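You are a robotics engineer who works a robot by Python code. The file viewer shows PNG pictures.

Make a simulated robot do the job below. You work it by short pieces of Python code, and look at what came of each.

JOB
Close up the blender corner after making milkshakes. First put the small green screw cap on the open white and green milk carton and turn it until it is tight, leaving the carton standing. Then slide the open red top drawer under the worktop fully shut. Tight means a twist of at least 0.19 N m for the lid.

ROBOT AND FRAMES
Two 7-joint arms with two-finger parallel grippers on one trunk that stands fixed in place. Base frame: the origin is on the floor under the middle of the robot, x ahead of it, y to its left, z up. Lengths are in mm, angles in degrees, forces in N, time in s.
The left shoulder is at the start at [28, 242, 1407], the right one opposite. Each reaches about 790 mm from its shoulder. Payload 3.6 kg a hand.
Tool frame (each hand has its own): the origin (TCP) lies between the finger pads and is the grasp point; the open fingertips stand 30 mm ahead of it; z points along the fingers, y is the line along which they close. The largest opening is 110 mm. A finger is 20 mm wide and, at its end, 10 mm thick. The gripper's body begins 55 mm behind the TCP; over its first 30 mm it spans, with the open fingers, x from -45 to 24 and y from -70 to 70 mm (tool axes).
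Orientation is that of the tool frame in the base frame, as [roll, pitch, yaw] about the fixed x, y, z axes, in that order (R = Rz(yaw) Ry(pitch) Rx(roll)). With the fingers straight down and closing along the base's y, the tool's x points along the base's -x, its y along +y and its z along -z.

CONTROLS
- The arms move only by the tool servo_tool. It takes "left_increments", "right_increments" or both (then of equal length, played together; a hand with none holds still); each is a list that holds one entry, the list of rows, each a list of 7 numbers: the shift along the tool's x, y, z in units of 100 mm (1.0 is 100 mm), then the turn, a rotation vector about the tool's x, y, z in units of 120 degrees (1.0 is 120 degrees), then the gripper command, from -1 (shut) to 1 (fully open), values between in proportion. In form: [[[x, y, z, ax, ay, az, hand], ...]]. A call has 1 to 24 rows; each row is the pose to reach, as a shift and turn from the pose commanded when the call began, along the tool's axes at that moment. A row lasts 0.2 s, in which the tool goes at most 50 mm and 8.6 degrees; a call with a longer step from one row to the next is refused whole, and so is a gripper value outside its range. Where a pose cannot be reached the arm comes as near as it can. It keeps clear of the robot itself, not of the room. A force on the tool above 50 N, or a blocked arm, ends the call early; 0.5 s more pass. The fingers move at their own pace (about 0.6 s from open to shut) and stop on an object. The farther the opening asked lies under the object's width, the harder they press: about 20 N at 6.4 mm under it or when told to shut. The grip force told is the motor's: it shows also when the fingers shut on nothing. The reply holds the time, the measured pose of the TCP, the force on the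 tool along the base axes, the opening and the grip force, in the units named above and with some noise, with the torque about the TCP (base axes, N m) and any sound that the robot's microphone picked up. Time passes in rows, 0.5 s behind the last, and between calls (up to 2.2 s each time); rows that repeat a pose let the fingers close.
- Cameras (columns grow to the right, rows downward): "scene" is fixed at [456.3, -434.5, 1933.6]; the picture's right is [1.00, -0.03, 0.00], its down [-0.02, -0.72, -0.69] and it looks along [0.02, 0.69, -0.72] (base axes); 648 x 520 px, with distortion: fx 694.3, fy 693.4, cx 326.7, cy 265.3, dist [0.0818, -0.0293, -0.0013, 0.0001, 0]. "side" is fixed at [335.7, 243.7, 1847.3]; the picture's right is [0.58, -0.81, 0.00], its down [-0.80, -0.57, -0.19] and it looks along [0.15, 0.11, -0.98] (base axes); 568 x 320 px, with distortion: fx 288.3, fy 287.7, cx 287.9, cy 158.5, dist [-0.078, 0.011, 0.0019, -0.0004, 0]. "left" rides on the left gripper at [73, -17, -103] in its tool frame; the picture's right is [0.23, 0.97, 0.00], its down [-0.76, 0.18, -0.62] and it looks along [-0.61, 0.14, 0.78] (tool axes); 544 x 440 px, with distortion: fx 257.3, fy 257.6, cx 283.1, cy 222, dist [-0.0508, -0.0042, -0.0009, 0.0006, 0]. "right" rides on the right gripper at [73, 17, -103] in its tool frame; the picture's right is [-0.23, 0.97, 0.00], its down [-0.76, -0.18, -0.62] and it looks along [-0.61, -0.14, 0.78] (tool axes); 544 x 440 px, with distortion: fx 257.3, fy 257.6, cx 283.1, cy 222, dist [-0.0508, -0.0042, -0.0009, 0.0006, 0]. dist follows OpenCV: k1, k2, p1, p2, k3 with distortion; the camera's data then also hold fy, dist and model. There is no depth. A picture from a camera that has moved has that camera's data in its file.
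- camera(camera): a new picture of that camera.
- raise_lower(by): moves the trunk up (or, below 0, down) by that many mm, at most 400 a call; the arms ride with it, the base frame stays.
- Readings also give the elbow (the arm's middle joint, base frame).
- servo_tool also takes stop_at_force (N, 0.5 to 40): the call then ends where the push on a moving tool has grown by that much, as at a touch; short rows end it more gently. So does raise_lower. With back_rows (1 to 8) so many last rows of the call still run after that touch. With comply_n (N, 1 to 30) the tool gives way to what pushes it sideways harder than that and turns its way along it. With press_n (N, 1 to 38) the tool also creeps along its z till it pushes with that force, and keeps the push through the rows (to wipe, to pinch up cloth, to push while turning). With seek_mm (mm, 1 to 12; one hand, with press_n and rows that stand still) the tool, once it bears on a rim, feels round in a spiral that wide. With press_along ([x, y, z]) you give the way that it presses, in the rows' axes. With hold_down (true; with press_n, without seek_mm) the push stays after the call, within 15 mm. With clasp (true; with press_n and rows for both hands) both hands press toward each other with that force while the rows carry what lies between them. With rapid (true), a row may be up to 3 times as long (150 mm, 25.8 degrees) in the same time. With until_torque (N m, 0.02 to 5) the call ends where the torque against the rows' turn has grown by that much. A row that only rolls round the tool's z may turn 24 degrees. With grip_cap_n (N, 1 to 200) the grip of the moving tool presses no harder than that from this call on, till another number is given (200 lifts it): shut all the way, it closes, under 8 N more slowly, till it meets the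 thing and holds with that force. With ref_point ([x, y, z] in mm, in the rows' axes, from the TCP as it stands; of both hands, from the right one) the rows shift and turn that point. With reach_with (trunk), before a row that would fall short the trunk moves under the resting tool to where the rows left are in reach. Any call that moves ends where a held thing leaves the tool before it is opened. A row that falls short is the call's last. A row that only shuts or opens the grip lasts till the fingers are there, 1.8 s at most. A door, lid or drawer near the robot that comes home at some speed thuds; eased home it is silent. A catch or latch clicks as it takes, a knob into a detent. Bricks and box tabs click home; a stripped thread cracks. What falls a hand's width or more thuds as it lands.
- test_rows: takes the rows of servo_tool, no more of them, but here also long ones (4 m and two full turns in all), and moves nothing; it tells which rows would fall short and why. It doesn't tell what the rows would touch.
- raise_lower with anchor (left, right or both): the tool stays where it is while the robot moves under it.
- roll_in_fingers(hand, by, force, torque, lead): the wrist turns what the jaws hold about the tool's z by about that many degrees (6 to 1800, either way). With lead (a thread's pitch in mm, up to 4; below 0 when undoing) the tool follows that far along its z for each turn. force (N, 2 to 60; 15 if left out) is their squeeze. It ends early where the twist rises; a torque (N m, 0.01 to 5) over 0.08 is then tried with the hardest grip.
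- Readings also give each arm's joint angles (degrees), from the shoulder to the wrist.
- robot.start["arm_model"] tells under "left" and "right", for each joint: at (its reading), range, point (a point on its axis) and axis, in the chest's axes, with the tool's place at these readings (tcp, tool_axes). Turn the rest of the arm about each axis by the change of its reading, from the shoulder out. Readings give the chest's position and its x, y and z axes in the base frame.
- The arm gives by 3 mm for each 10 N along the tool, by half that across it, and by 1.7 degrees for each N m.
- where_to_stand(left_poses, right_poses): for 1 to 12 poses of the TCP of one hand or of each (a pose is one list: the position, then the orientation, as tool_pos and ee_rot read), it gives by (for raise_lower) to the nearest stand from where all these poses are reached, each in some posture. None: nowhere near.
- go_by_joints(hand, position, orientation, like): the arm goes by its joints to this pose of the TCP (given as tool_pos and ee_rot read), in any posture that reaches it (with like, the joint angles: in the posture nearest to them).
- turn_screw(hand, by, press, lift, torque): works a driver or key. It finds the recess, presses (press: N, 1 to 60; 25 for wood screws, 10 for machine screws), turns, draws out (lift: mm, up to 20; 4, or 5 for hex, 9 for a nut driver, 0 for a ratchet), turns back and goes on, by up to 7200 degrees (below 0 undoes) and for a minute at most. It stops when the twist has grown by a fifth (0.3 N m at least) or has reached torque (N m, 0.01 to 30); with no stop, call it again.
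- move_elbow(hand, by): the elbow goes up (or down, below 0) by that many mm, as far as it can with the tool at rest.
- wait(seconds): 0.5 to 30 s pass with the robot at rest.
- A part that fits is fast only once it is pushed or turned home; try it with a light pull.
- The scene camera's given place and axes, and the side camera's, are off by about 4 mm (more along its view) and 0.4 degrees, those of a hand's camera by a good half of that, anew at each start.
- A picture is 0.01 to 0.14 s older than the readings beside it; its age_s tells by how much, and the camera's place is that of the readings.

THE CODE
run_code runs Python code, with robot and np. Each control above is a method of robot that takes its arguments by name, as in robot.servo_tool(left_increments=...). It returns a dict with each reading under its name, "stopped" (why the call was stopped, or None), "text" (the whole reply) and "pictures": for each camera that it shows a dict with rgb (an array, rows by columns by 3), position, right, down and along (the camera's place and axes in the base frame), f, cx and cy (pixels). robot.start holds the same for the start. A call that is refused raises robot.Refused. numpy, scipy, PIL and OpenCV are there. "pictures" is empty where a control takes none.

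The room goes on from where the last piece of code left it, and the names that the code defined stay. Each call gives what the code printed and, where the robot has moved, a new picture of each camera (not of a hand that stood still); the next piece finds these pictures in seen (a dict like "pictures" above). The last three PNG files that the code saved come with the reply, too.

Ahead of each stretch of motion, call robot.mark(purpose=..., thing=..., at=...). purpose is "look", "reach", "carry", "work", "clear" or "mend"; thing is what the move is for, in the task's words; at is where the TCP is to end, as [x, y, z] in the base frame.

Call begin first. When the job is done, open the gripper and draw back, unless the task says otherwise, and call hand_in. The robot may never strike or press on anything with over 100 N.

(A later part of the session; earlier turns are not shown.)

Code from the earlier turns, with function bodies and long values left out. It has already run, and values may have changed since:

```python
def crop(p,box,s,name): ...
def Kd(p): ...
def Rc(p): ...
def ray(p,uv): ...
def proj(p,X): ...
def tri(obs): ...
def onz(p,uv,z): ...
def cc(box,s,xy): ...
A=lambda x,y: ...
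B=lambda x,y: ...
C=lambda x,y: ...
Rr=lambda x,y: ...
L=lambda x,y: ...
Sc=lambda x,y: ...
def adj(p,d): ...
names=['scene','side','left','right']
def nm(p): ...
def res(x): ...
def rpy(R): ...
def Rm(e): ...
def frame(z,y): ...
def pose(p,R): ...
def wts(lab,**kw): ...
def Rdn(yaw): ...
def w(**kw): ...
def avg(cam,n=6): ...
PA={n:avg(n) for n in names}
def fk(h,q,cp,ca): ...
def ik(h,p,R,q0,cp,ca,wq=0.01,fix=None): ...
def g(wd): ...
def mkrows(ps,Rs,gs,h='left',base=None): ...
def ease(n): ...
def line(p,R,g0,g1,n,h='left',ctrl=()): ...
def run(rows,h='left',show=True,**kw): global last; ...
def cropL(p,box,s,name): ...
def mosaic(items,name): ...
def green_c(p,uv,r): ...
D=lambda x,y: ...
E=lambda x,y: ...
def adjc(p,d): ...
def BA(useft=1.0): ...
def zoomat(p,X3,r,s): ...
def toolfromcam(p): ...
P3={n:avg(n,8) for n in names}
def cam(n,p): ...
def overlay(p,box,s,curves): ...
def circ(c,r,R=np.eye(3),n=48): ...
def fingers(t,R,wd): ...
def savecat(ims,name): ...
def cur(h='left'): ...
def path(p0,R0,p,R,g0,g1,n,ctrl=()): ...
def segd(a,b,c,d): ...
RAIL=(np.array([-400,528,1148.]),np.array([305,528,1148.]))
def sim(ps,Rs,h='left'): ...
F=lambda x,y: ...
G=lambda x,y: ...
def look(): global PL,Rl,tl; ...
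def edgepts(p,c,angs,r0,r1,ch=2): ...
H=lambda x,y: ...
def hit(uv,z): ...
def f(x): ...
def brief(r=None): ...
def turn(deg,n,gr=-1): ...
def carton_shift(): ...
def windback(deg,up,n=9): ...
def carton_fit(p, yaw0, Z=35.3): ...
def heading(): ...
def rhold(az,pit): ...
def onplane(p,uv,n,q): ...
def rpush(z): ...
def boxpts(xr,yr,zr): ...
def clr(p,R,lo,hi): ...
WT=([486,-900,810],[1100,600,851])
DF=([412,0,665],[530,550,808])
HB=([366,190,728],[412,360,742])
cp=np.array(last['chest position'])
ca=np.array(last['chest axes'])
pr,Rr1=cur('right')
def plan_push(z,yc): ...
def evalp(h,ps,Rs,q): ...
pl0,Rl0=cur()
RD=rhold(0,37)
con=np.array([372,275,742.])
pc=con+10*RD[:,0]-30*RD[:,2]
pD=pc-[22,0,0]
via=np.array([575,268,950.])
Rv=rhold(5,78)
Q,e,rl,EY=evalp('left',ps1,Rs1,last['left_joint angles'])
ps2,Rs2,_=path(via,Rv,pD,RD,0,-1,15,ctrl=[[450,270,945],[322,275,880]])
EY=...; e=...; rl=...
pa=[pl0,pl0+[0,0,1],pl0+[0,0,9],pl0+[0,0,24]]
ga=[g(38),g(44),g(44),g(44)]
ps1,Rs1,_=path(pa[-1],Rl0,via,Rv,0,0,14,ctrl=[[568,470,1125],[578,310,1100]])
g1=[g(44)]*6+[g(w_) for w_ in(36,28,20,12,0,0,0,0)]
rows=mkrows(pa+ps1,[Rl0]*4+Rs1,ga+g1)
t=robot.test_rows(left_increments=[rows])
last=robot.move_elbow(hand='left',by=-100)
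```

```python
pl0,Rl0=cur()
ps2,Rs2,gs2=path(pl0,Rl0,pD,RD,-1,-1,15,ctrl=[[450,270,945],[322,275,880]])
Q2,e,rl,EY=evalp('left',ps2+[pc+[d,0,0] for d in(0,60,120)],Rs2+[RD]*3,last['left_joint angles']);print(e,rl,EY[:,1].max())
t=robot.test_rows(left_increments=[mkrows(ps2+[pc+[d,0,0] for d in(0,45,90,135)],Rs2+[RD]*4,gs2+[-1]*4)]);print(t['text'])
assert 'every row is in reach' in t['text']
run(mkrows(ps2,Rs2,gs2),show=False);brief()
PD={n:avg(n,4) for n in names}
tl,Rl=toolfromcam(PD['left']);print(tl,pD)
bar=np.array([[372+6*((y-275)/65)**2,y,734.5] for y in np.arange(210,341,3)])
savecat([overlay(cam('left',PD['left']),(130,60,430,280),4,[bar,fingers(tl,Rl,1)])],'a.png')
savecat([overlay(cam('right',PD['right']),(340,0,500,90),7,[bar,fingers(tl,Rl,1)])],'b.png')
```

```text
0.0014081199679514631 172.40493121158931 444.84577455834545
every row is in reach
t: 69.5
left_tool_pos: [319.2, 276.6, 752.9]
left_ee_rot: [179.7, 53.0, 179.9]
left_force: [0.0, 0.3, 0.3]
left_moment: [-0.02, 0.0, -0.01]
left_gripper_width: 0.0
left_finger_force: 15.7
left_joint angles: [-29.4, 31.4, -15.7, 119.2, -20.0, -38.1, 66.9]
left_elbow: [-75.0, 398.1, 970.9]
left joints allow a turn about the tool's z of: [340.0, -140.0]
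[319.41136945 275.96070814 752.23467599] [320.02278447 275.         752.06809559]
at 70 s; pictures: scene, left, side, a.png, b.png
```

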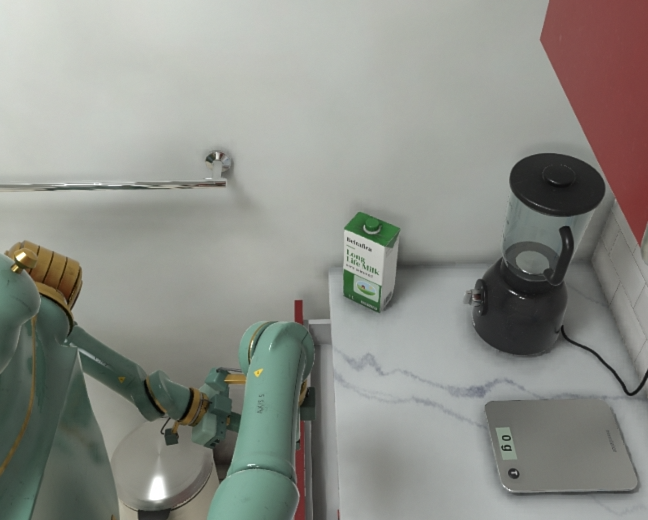

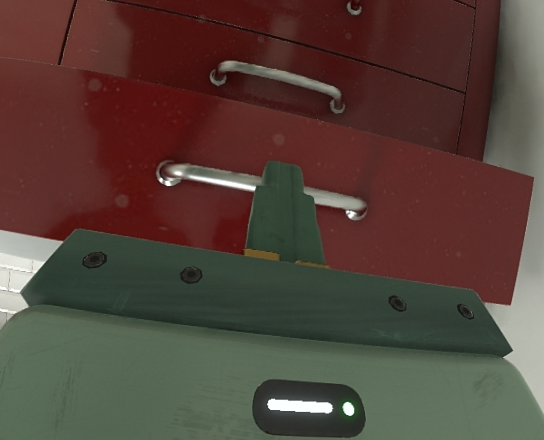

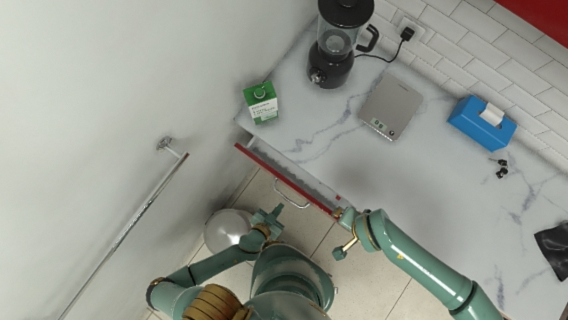

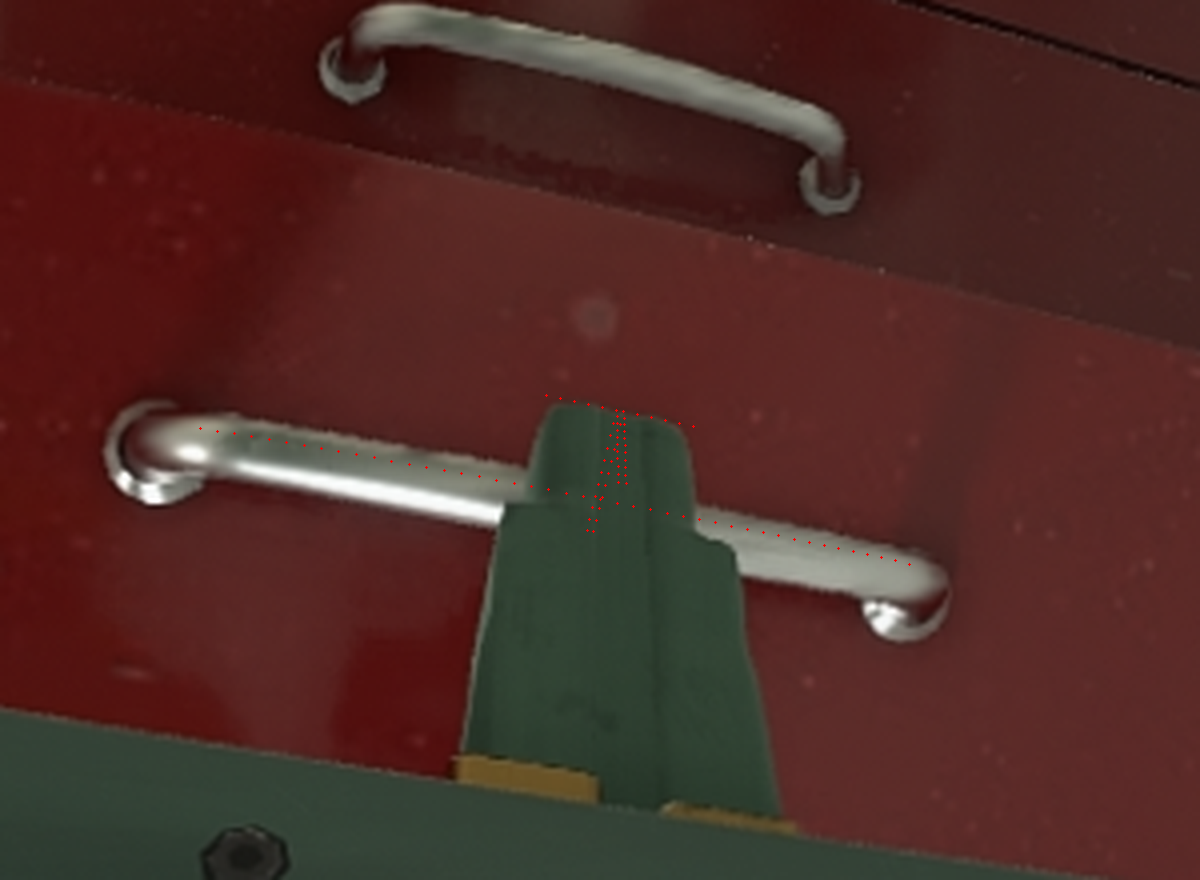

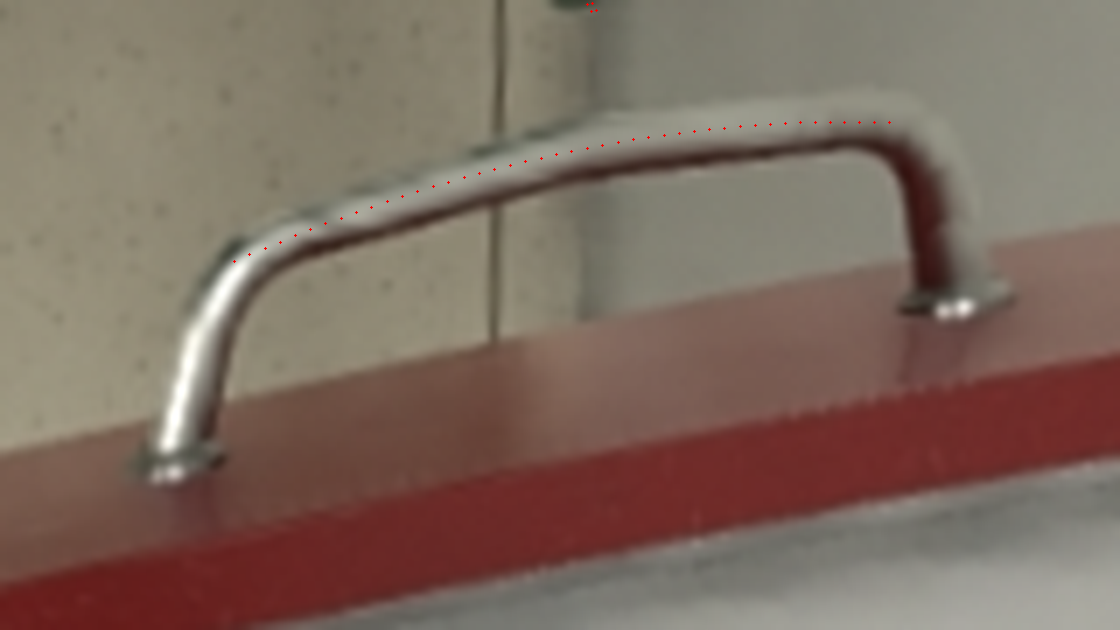

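```python
lc=cam('left',PD['left']);J=lambda x,y:cc((130,60),4,(x,y));ex=np.array([1.,0,0])
a,b=[onplane(lc,uv,ex,np.array([412,0,0])) for uv in(J(156,453),J(905,600))];sp=np.linalg.norm(a-b);print(a,b,sp)
a,b=[onplane(lc,uv,ex,np.array([412,0,0])) for uv in(J(352,69),J(830,184))]
xc=lc['position'][0]+(412-lc['position'][0])*sp/np.linalg.norm(a-b);print('shut plane x',xc,'travel',xc-412)
assert 85<xc-412<130
pl0,Rl0=cur();tot=18+(xc-412)-14
ps=[pl0+[tot*s,0,3*min(1,tot*s/10)] for s in ease(13)]
robot.mark(purpose="work",thing="slide the red top drawer shut",at=[float(pl0[0]+18+xc-412),276,755.5])
run(mkrows(ps,[Rl0]*13,[-1]*13),show=False);brief()
```

```text
[412.         192.97050492 737.00622608] [412.         354.27031805 738.48679793] 161.30660806853578
shut plane x 533.3371119110587 travel 121.33711191105874
t: 72.6
left_tool_pos: [446.2, 275.7, 756.3]
left_ee_rot: [179.8, 53.1, 179.9]
left_force: [0.1, -0.9, 2.0]
left_moment: [-0.01, -0.05, -0.02]
left_gripper_width: 0.0
left_finger_force: 16.1
left_joint angles: [-3.6, 32.5, -23.4, 106.4, -1.3, -45.4, 60.5]
left_elbow: [40.8, 400.1, 934.9]
left joints allow a turn about the tool's z of: [330.0, -110.0]
at 73 s; pictures: scene, left, side
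```

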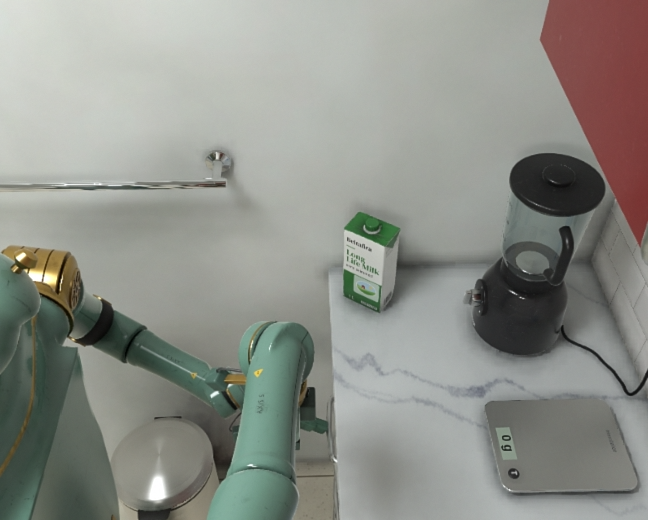

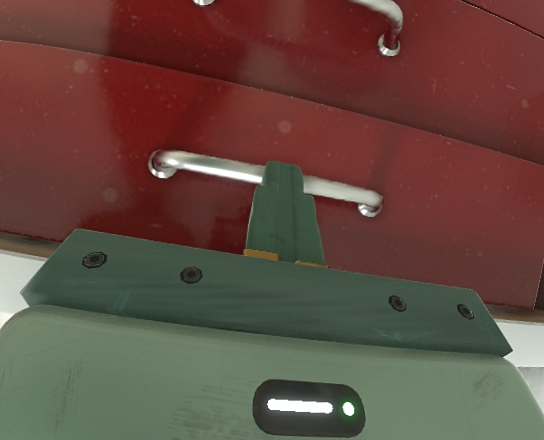

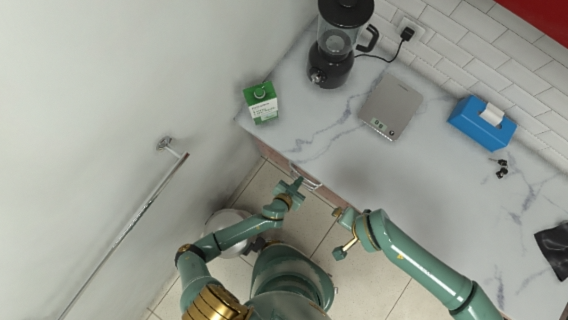

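```python
def planes(p,top,low):
    lc=cam('left',p);o=[]
    for pair in(top,low):
        a,b=[onplane(lc,uv,ex,np.array([530,0,0])) for uv in pair]
        o.append(lc['position'][0]+(530-lc['position'][0])*sp/np.linalg.norm(a-b))
    return np.round(o,1)
print(planes(seen['left'],((162,164),(370,204)),((204,-5),(389,44))))
pl0,Rl0=cur();ds=list(np.arange(2,25,2))
run(mkrows([pl0+[d,0,0] for d in ds],[Rl0]*len(ds),[-1]*len(ds)),show=False,stop_at_force=12);brief()
PE={n:avg(n,5) for n in('left','right')}
crop(PE['left'],(0,0,544,330),3,'a.png');crop(PE['right'],(150,60,544,200),4,'b.png')
```

```text
[516.8 533.6]
t: 75.4
left_tool_pos: [461.4, 275.1, 755.0]
left_ee_rot: [179.8, 53.0, 179.8]
left_force: [-3.6, 1.0, 1.1]
left_moment: [-0.04, 0.03, -0.01]
left_gripper_width: 0.0
left_finger_force: 15.5
left_joint angles: [-0.8, 31.9, -24.1, 104.2, 0.4, -45.5, 59.3]
left_elbow: [55.0, 397.0, 933.5]
left joints allow a turn about the tool's z of: [330.0, -110.0]
heard: click
stopped in row 11 (left hand): the force on the tool changed by as much as was asked; the commanded pose now lies on the row's line, as far along as the tool got
at 75 s; pictures: scene, left, side, a.png, b.png
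```

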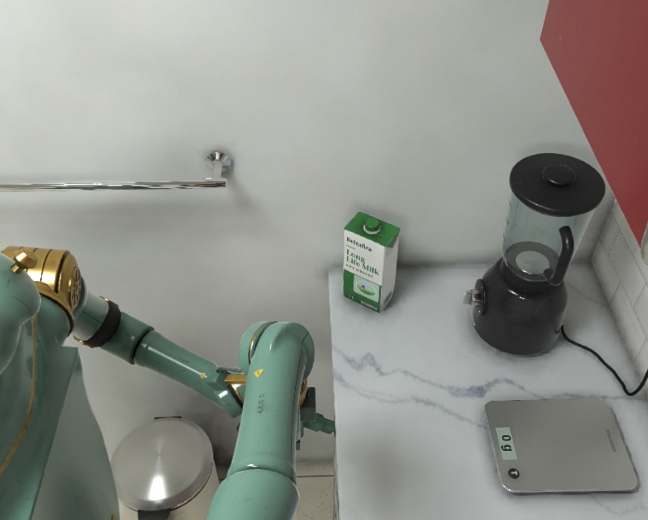

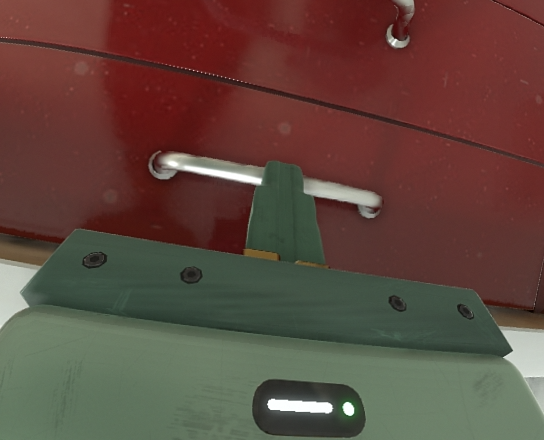

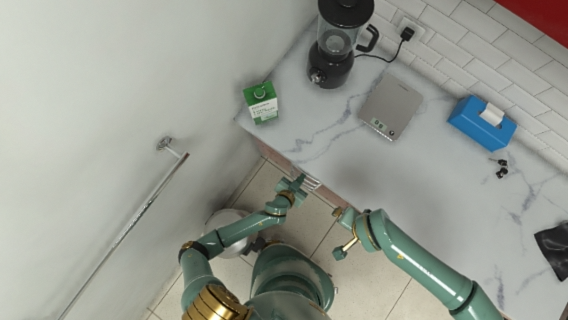

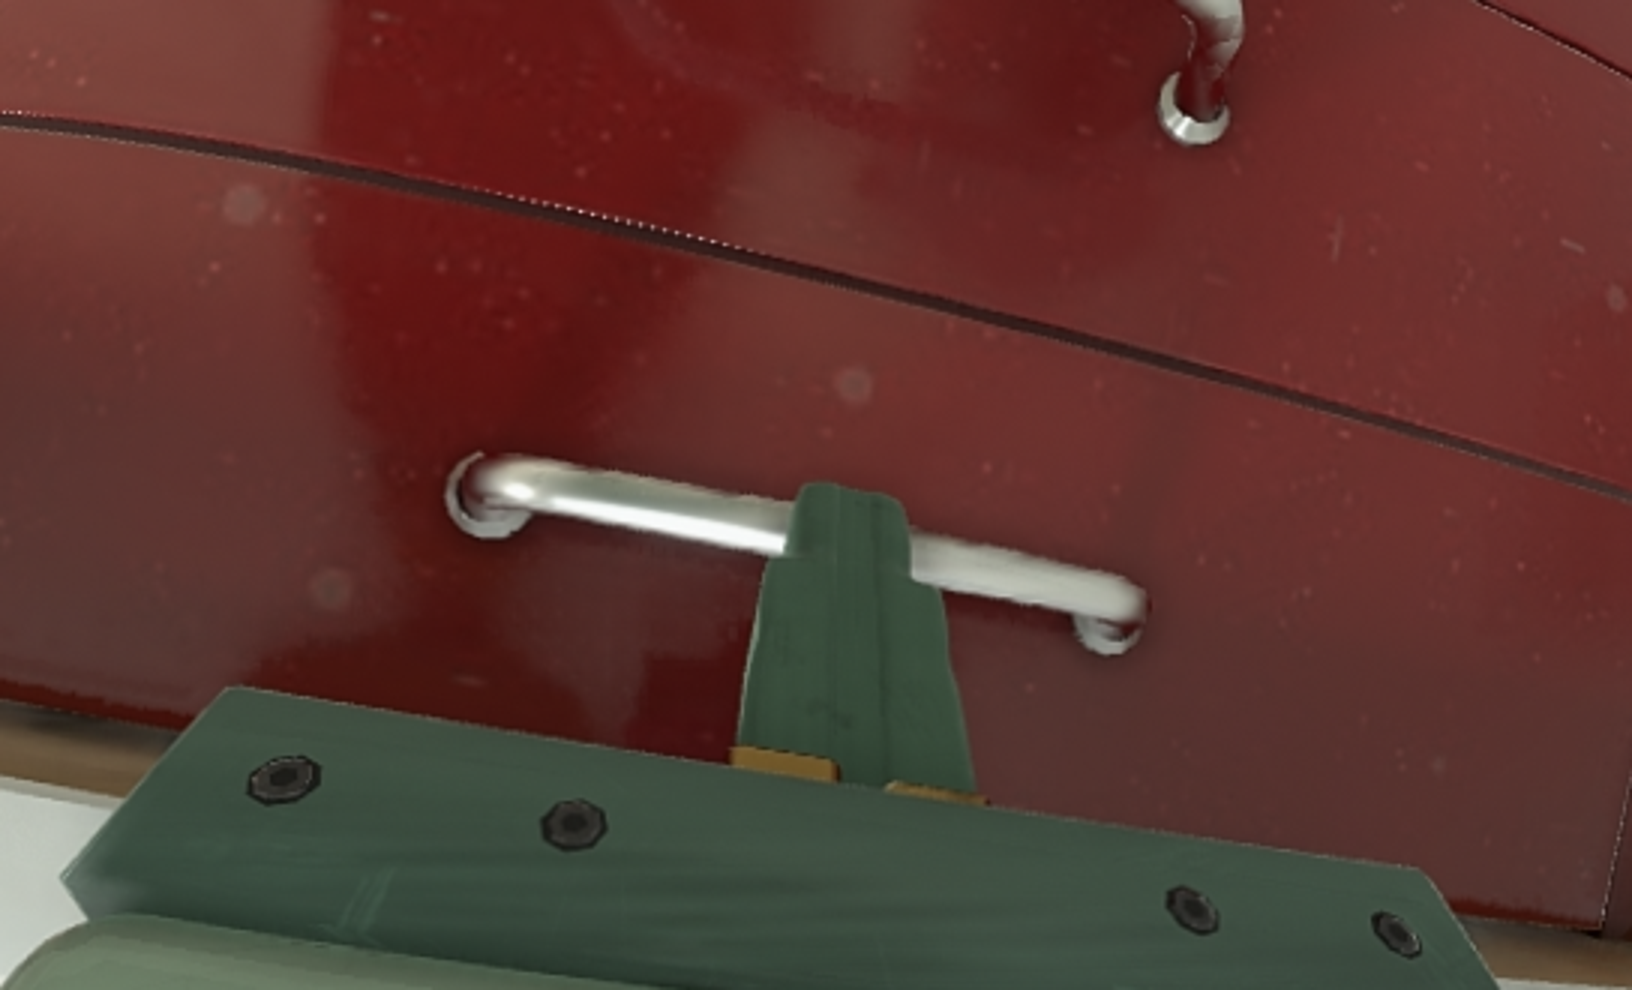

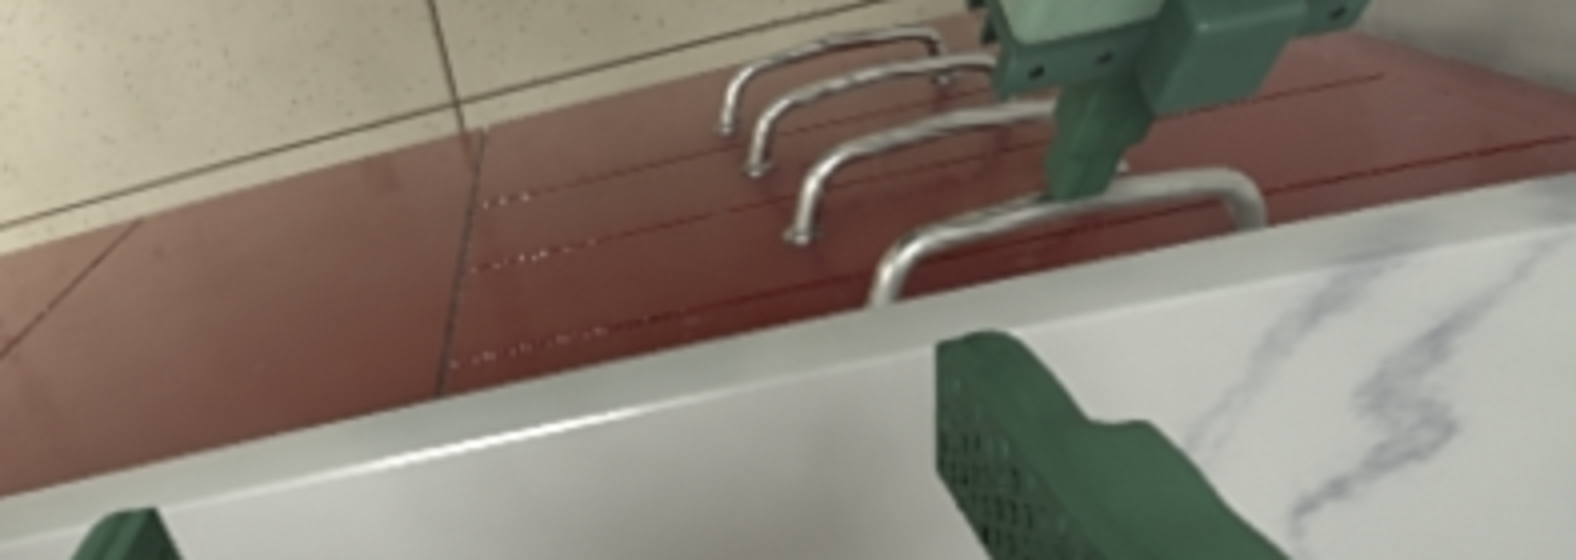

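```python
pl0,Rl0=cur();pe=pl0+[-90,0,25]
robot.mark(purpose="clear",thing="shut red top drawer",at=[float(x) for x in pe])
ps,Rs,_=path(pl0,Rl0,pe,Rl0,0,0,7)
run(mkrows(ps,Rs,[-1,-1,-.4,.3,1,1,1]),show=False);brief()
PF={n:avg(n,5) for n in names}
carton_shift()
crop(PF['left'],(0,0,544,330),3,'a.png')
mosaic([(PA['scene'],(335,205,410,320),7),(PF['scene'],(335,205,410,320),7)],'b.png')
mosaic([(PA['scene'],(330,140,648,520),2),(PF['scene'],(330,140,648,520),2)],'c.png')
```

```text
t: 77.2
left_tool_pos: [372.7, 275.1, 780.6]
left_ee_rot: [179.5, 53.3, 179.5]
left_force: [-0.1, -0.1, -0.7]
left_moment: [0.04, -0.02, 0.01]
left_gripper_width: 110.4
left_finger_force: 0.0
left_joint angles: [-19.4, 34.8, -18.2, 120.8, -6.8, -47.6, 63.9]
left_elbow: [-30.6, 412.1, 957.2]
left joints allow a turn about the tool's z of: [330.0, -120.0]
carton shift px [array([ 0.26, -0.54], dtype=float32), array([ 0.33, -0.41], dtype=float32)]
at 77 s; pictures: scene, left, side, a.png, b.png, c.png
```

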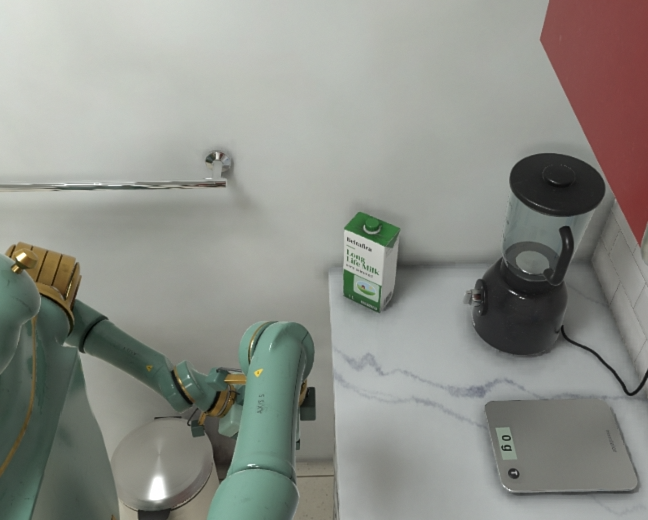

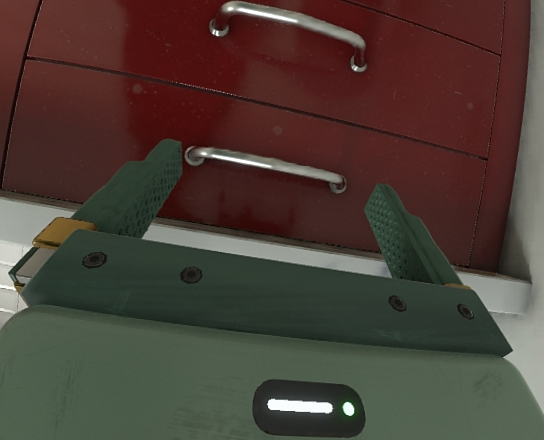

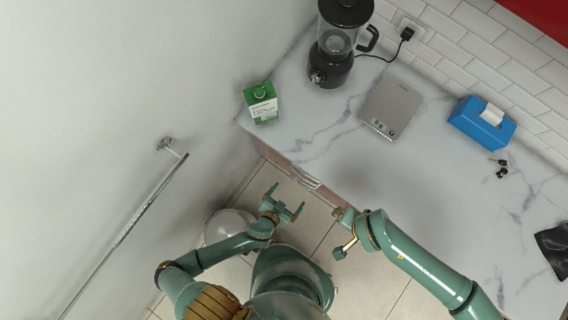

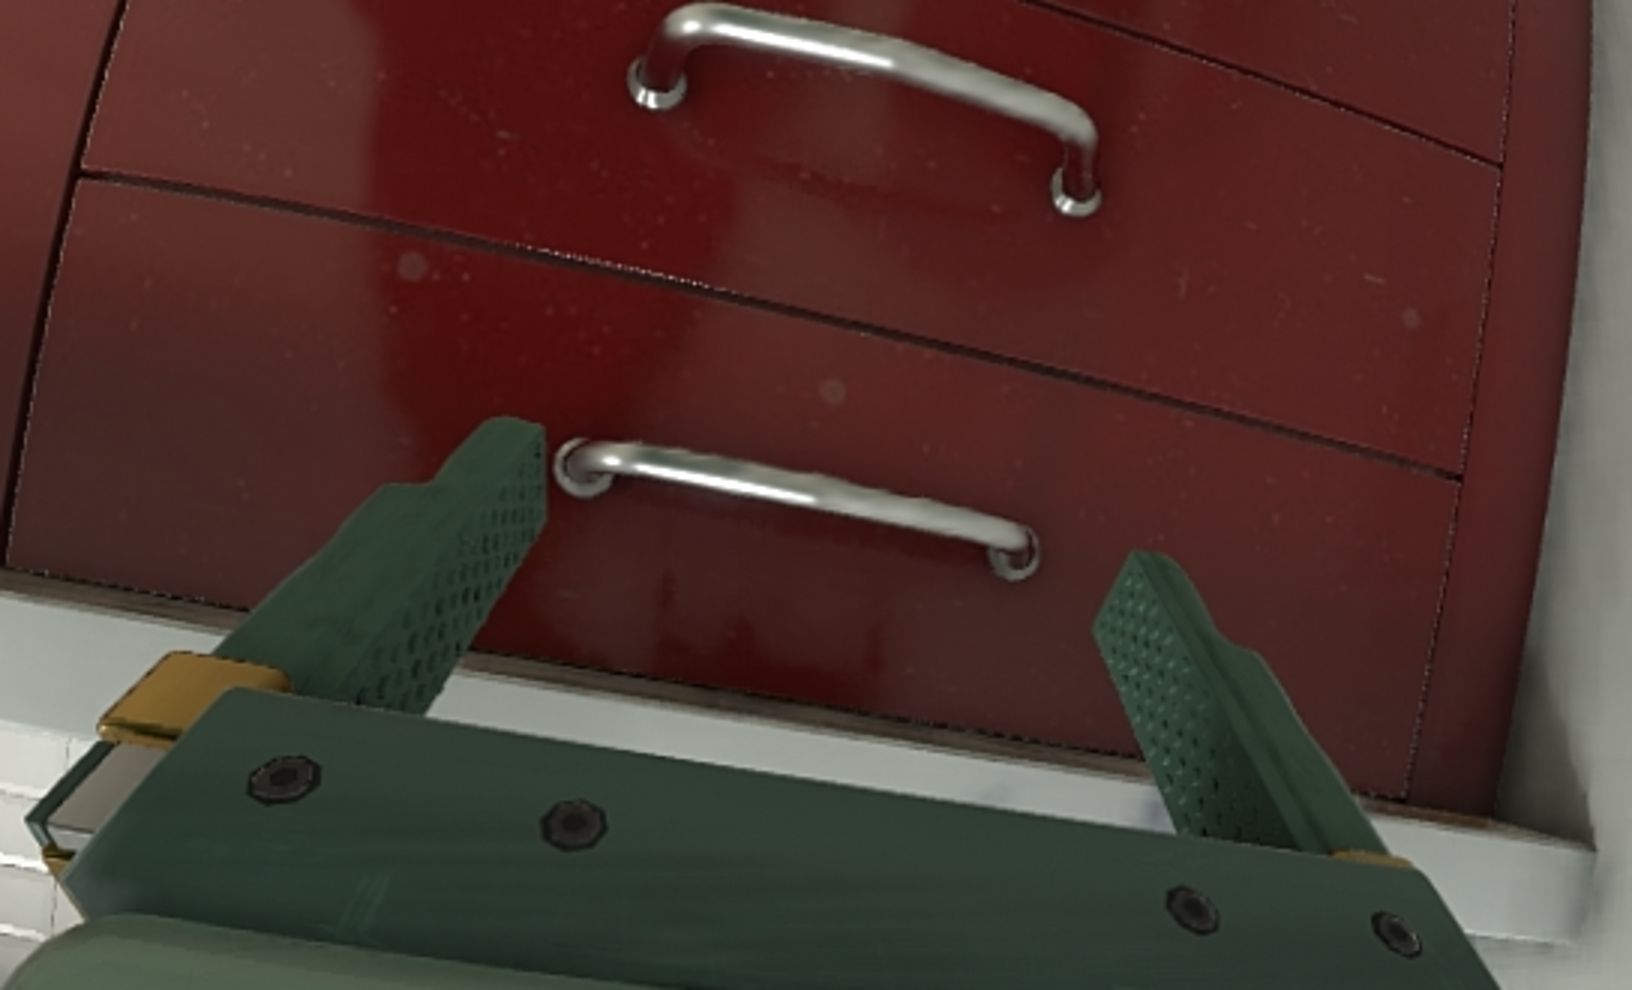

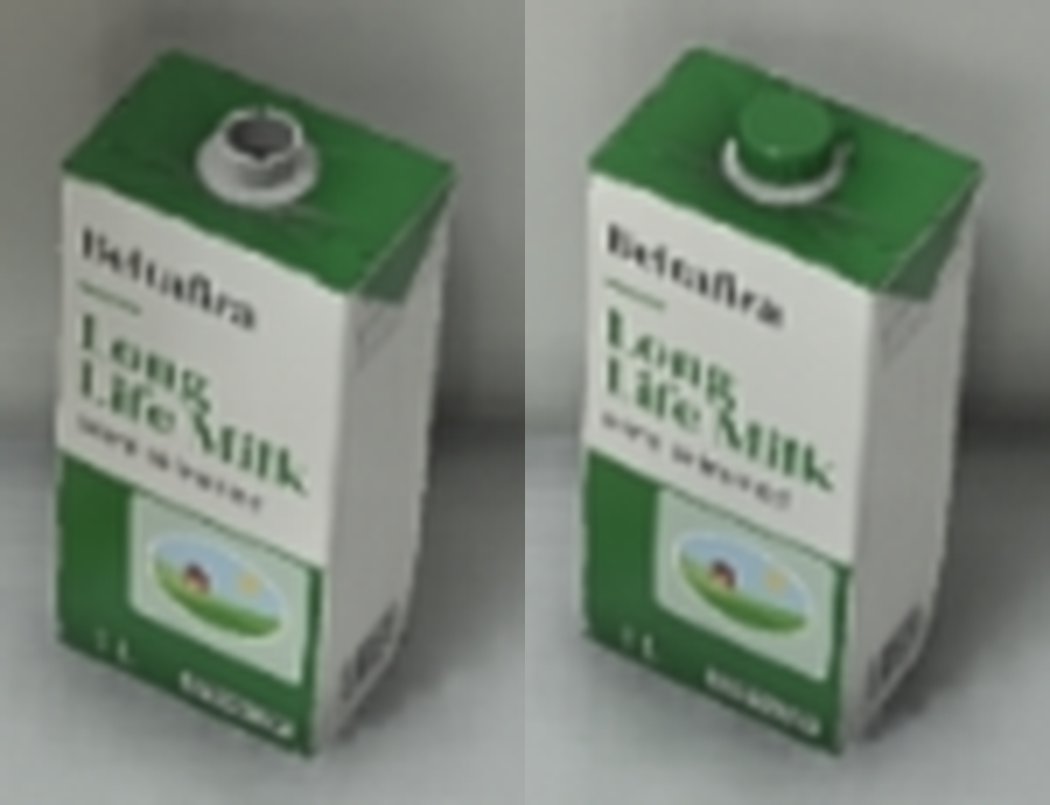

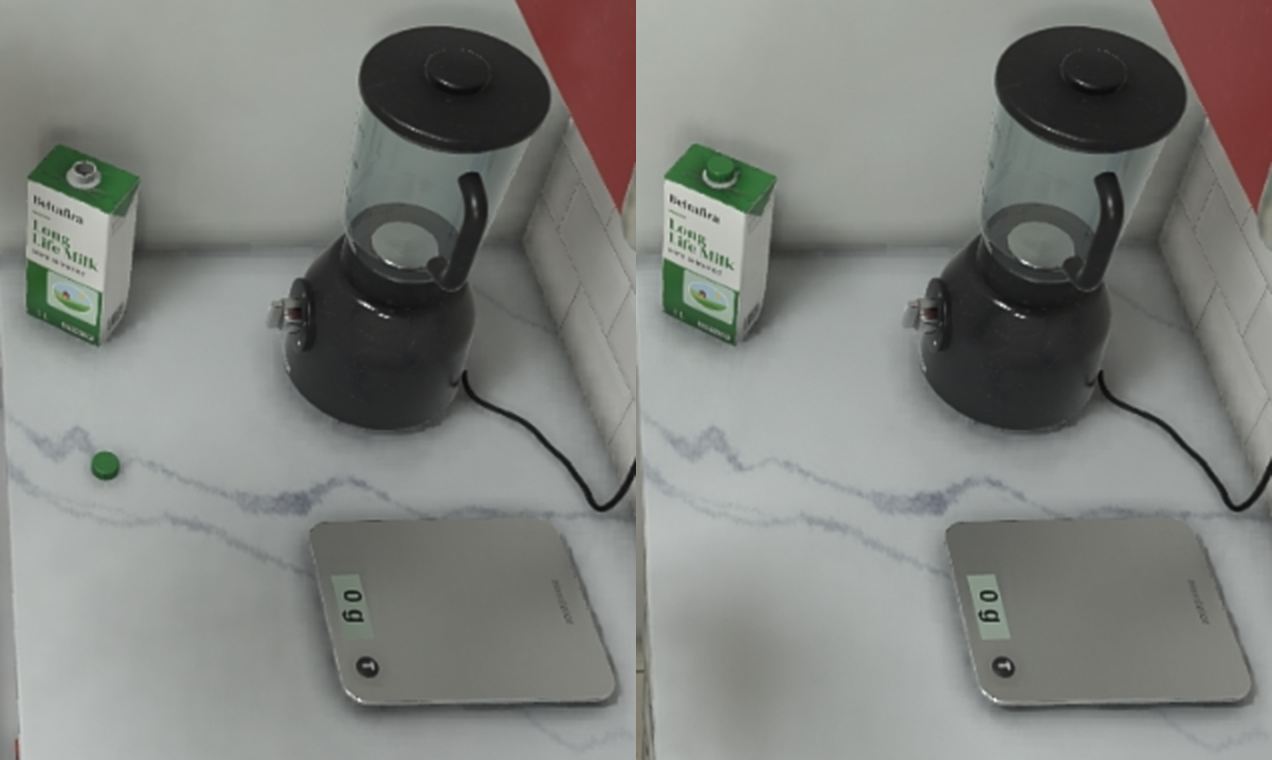

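Request:
hand_in()

```text
Handed in.
```

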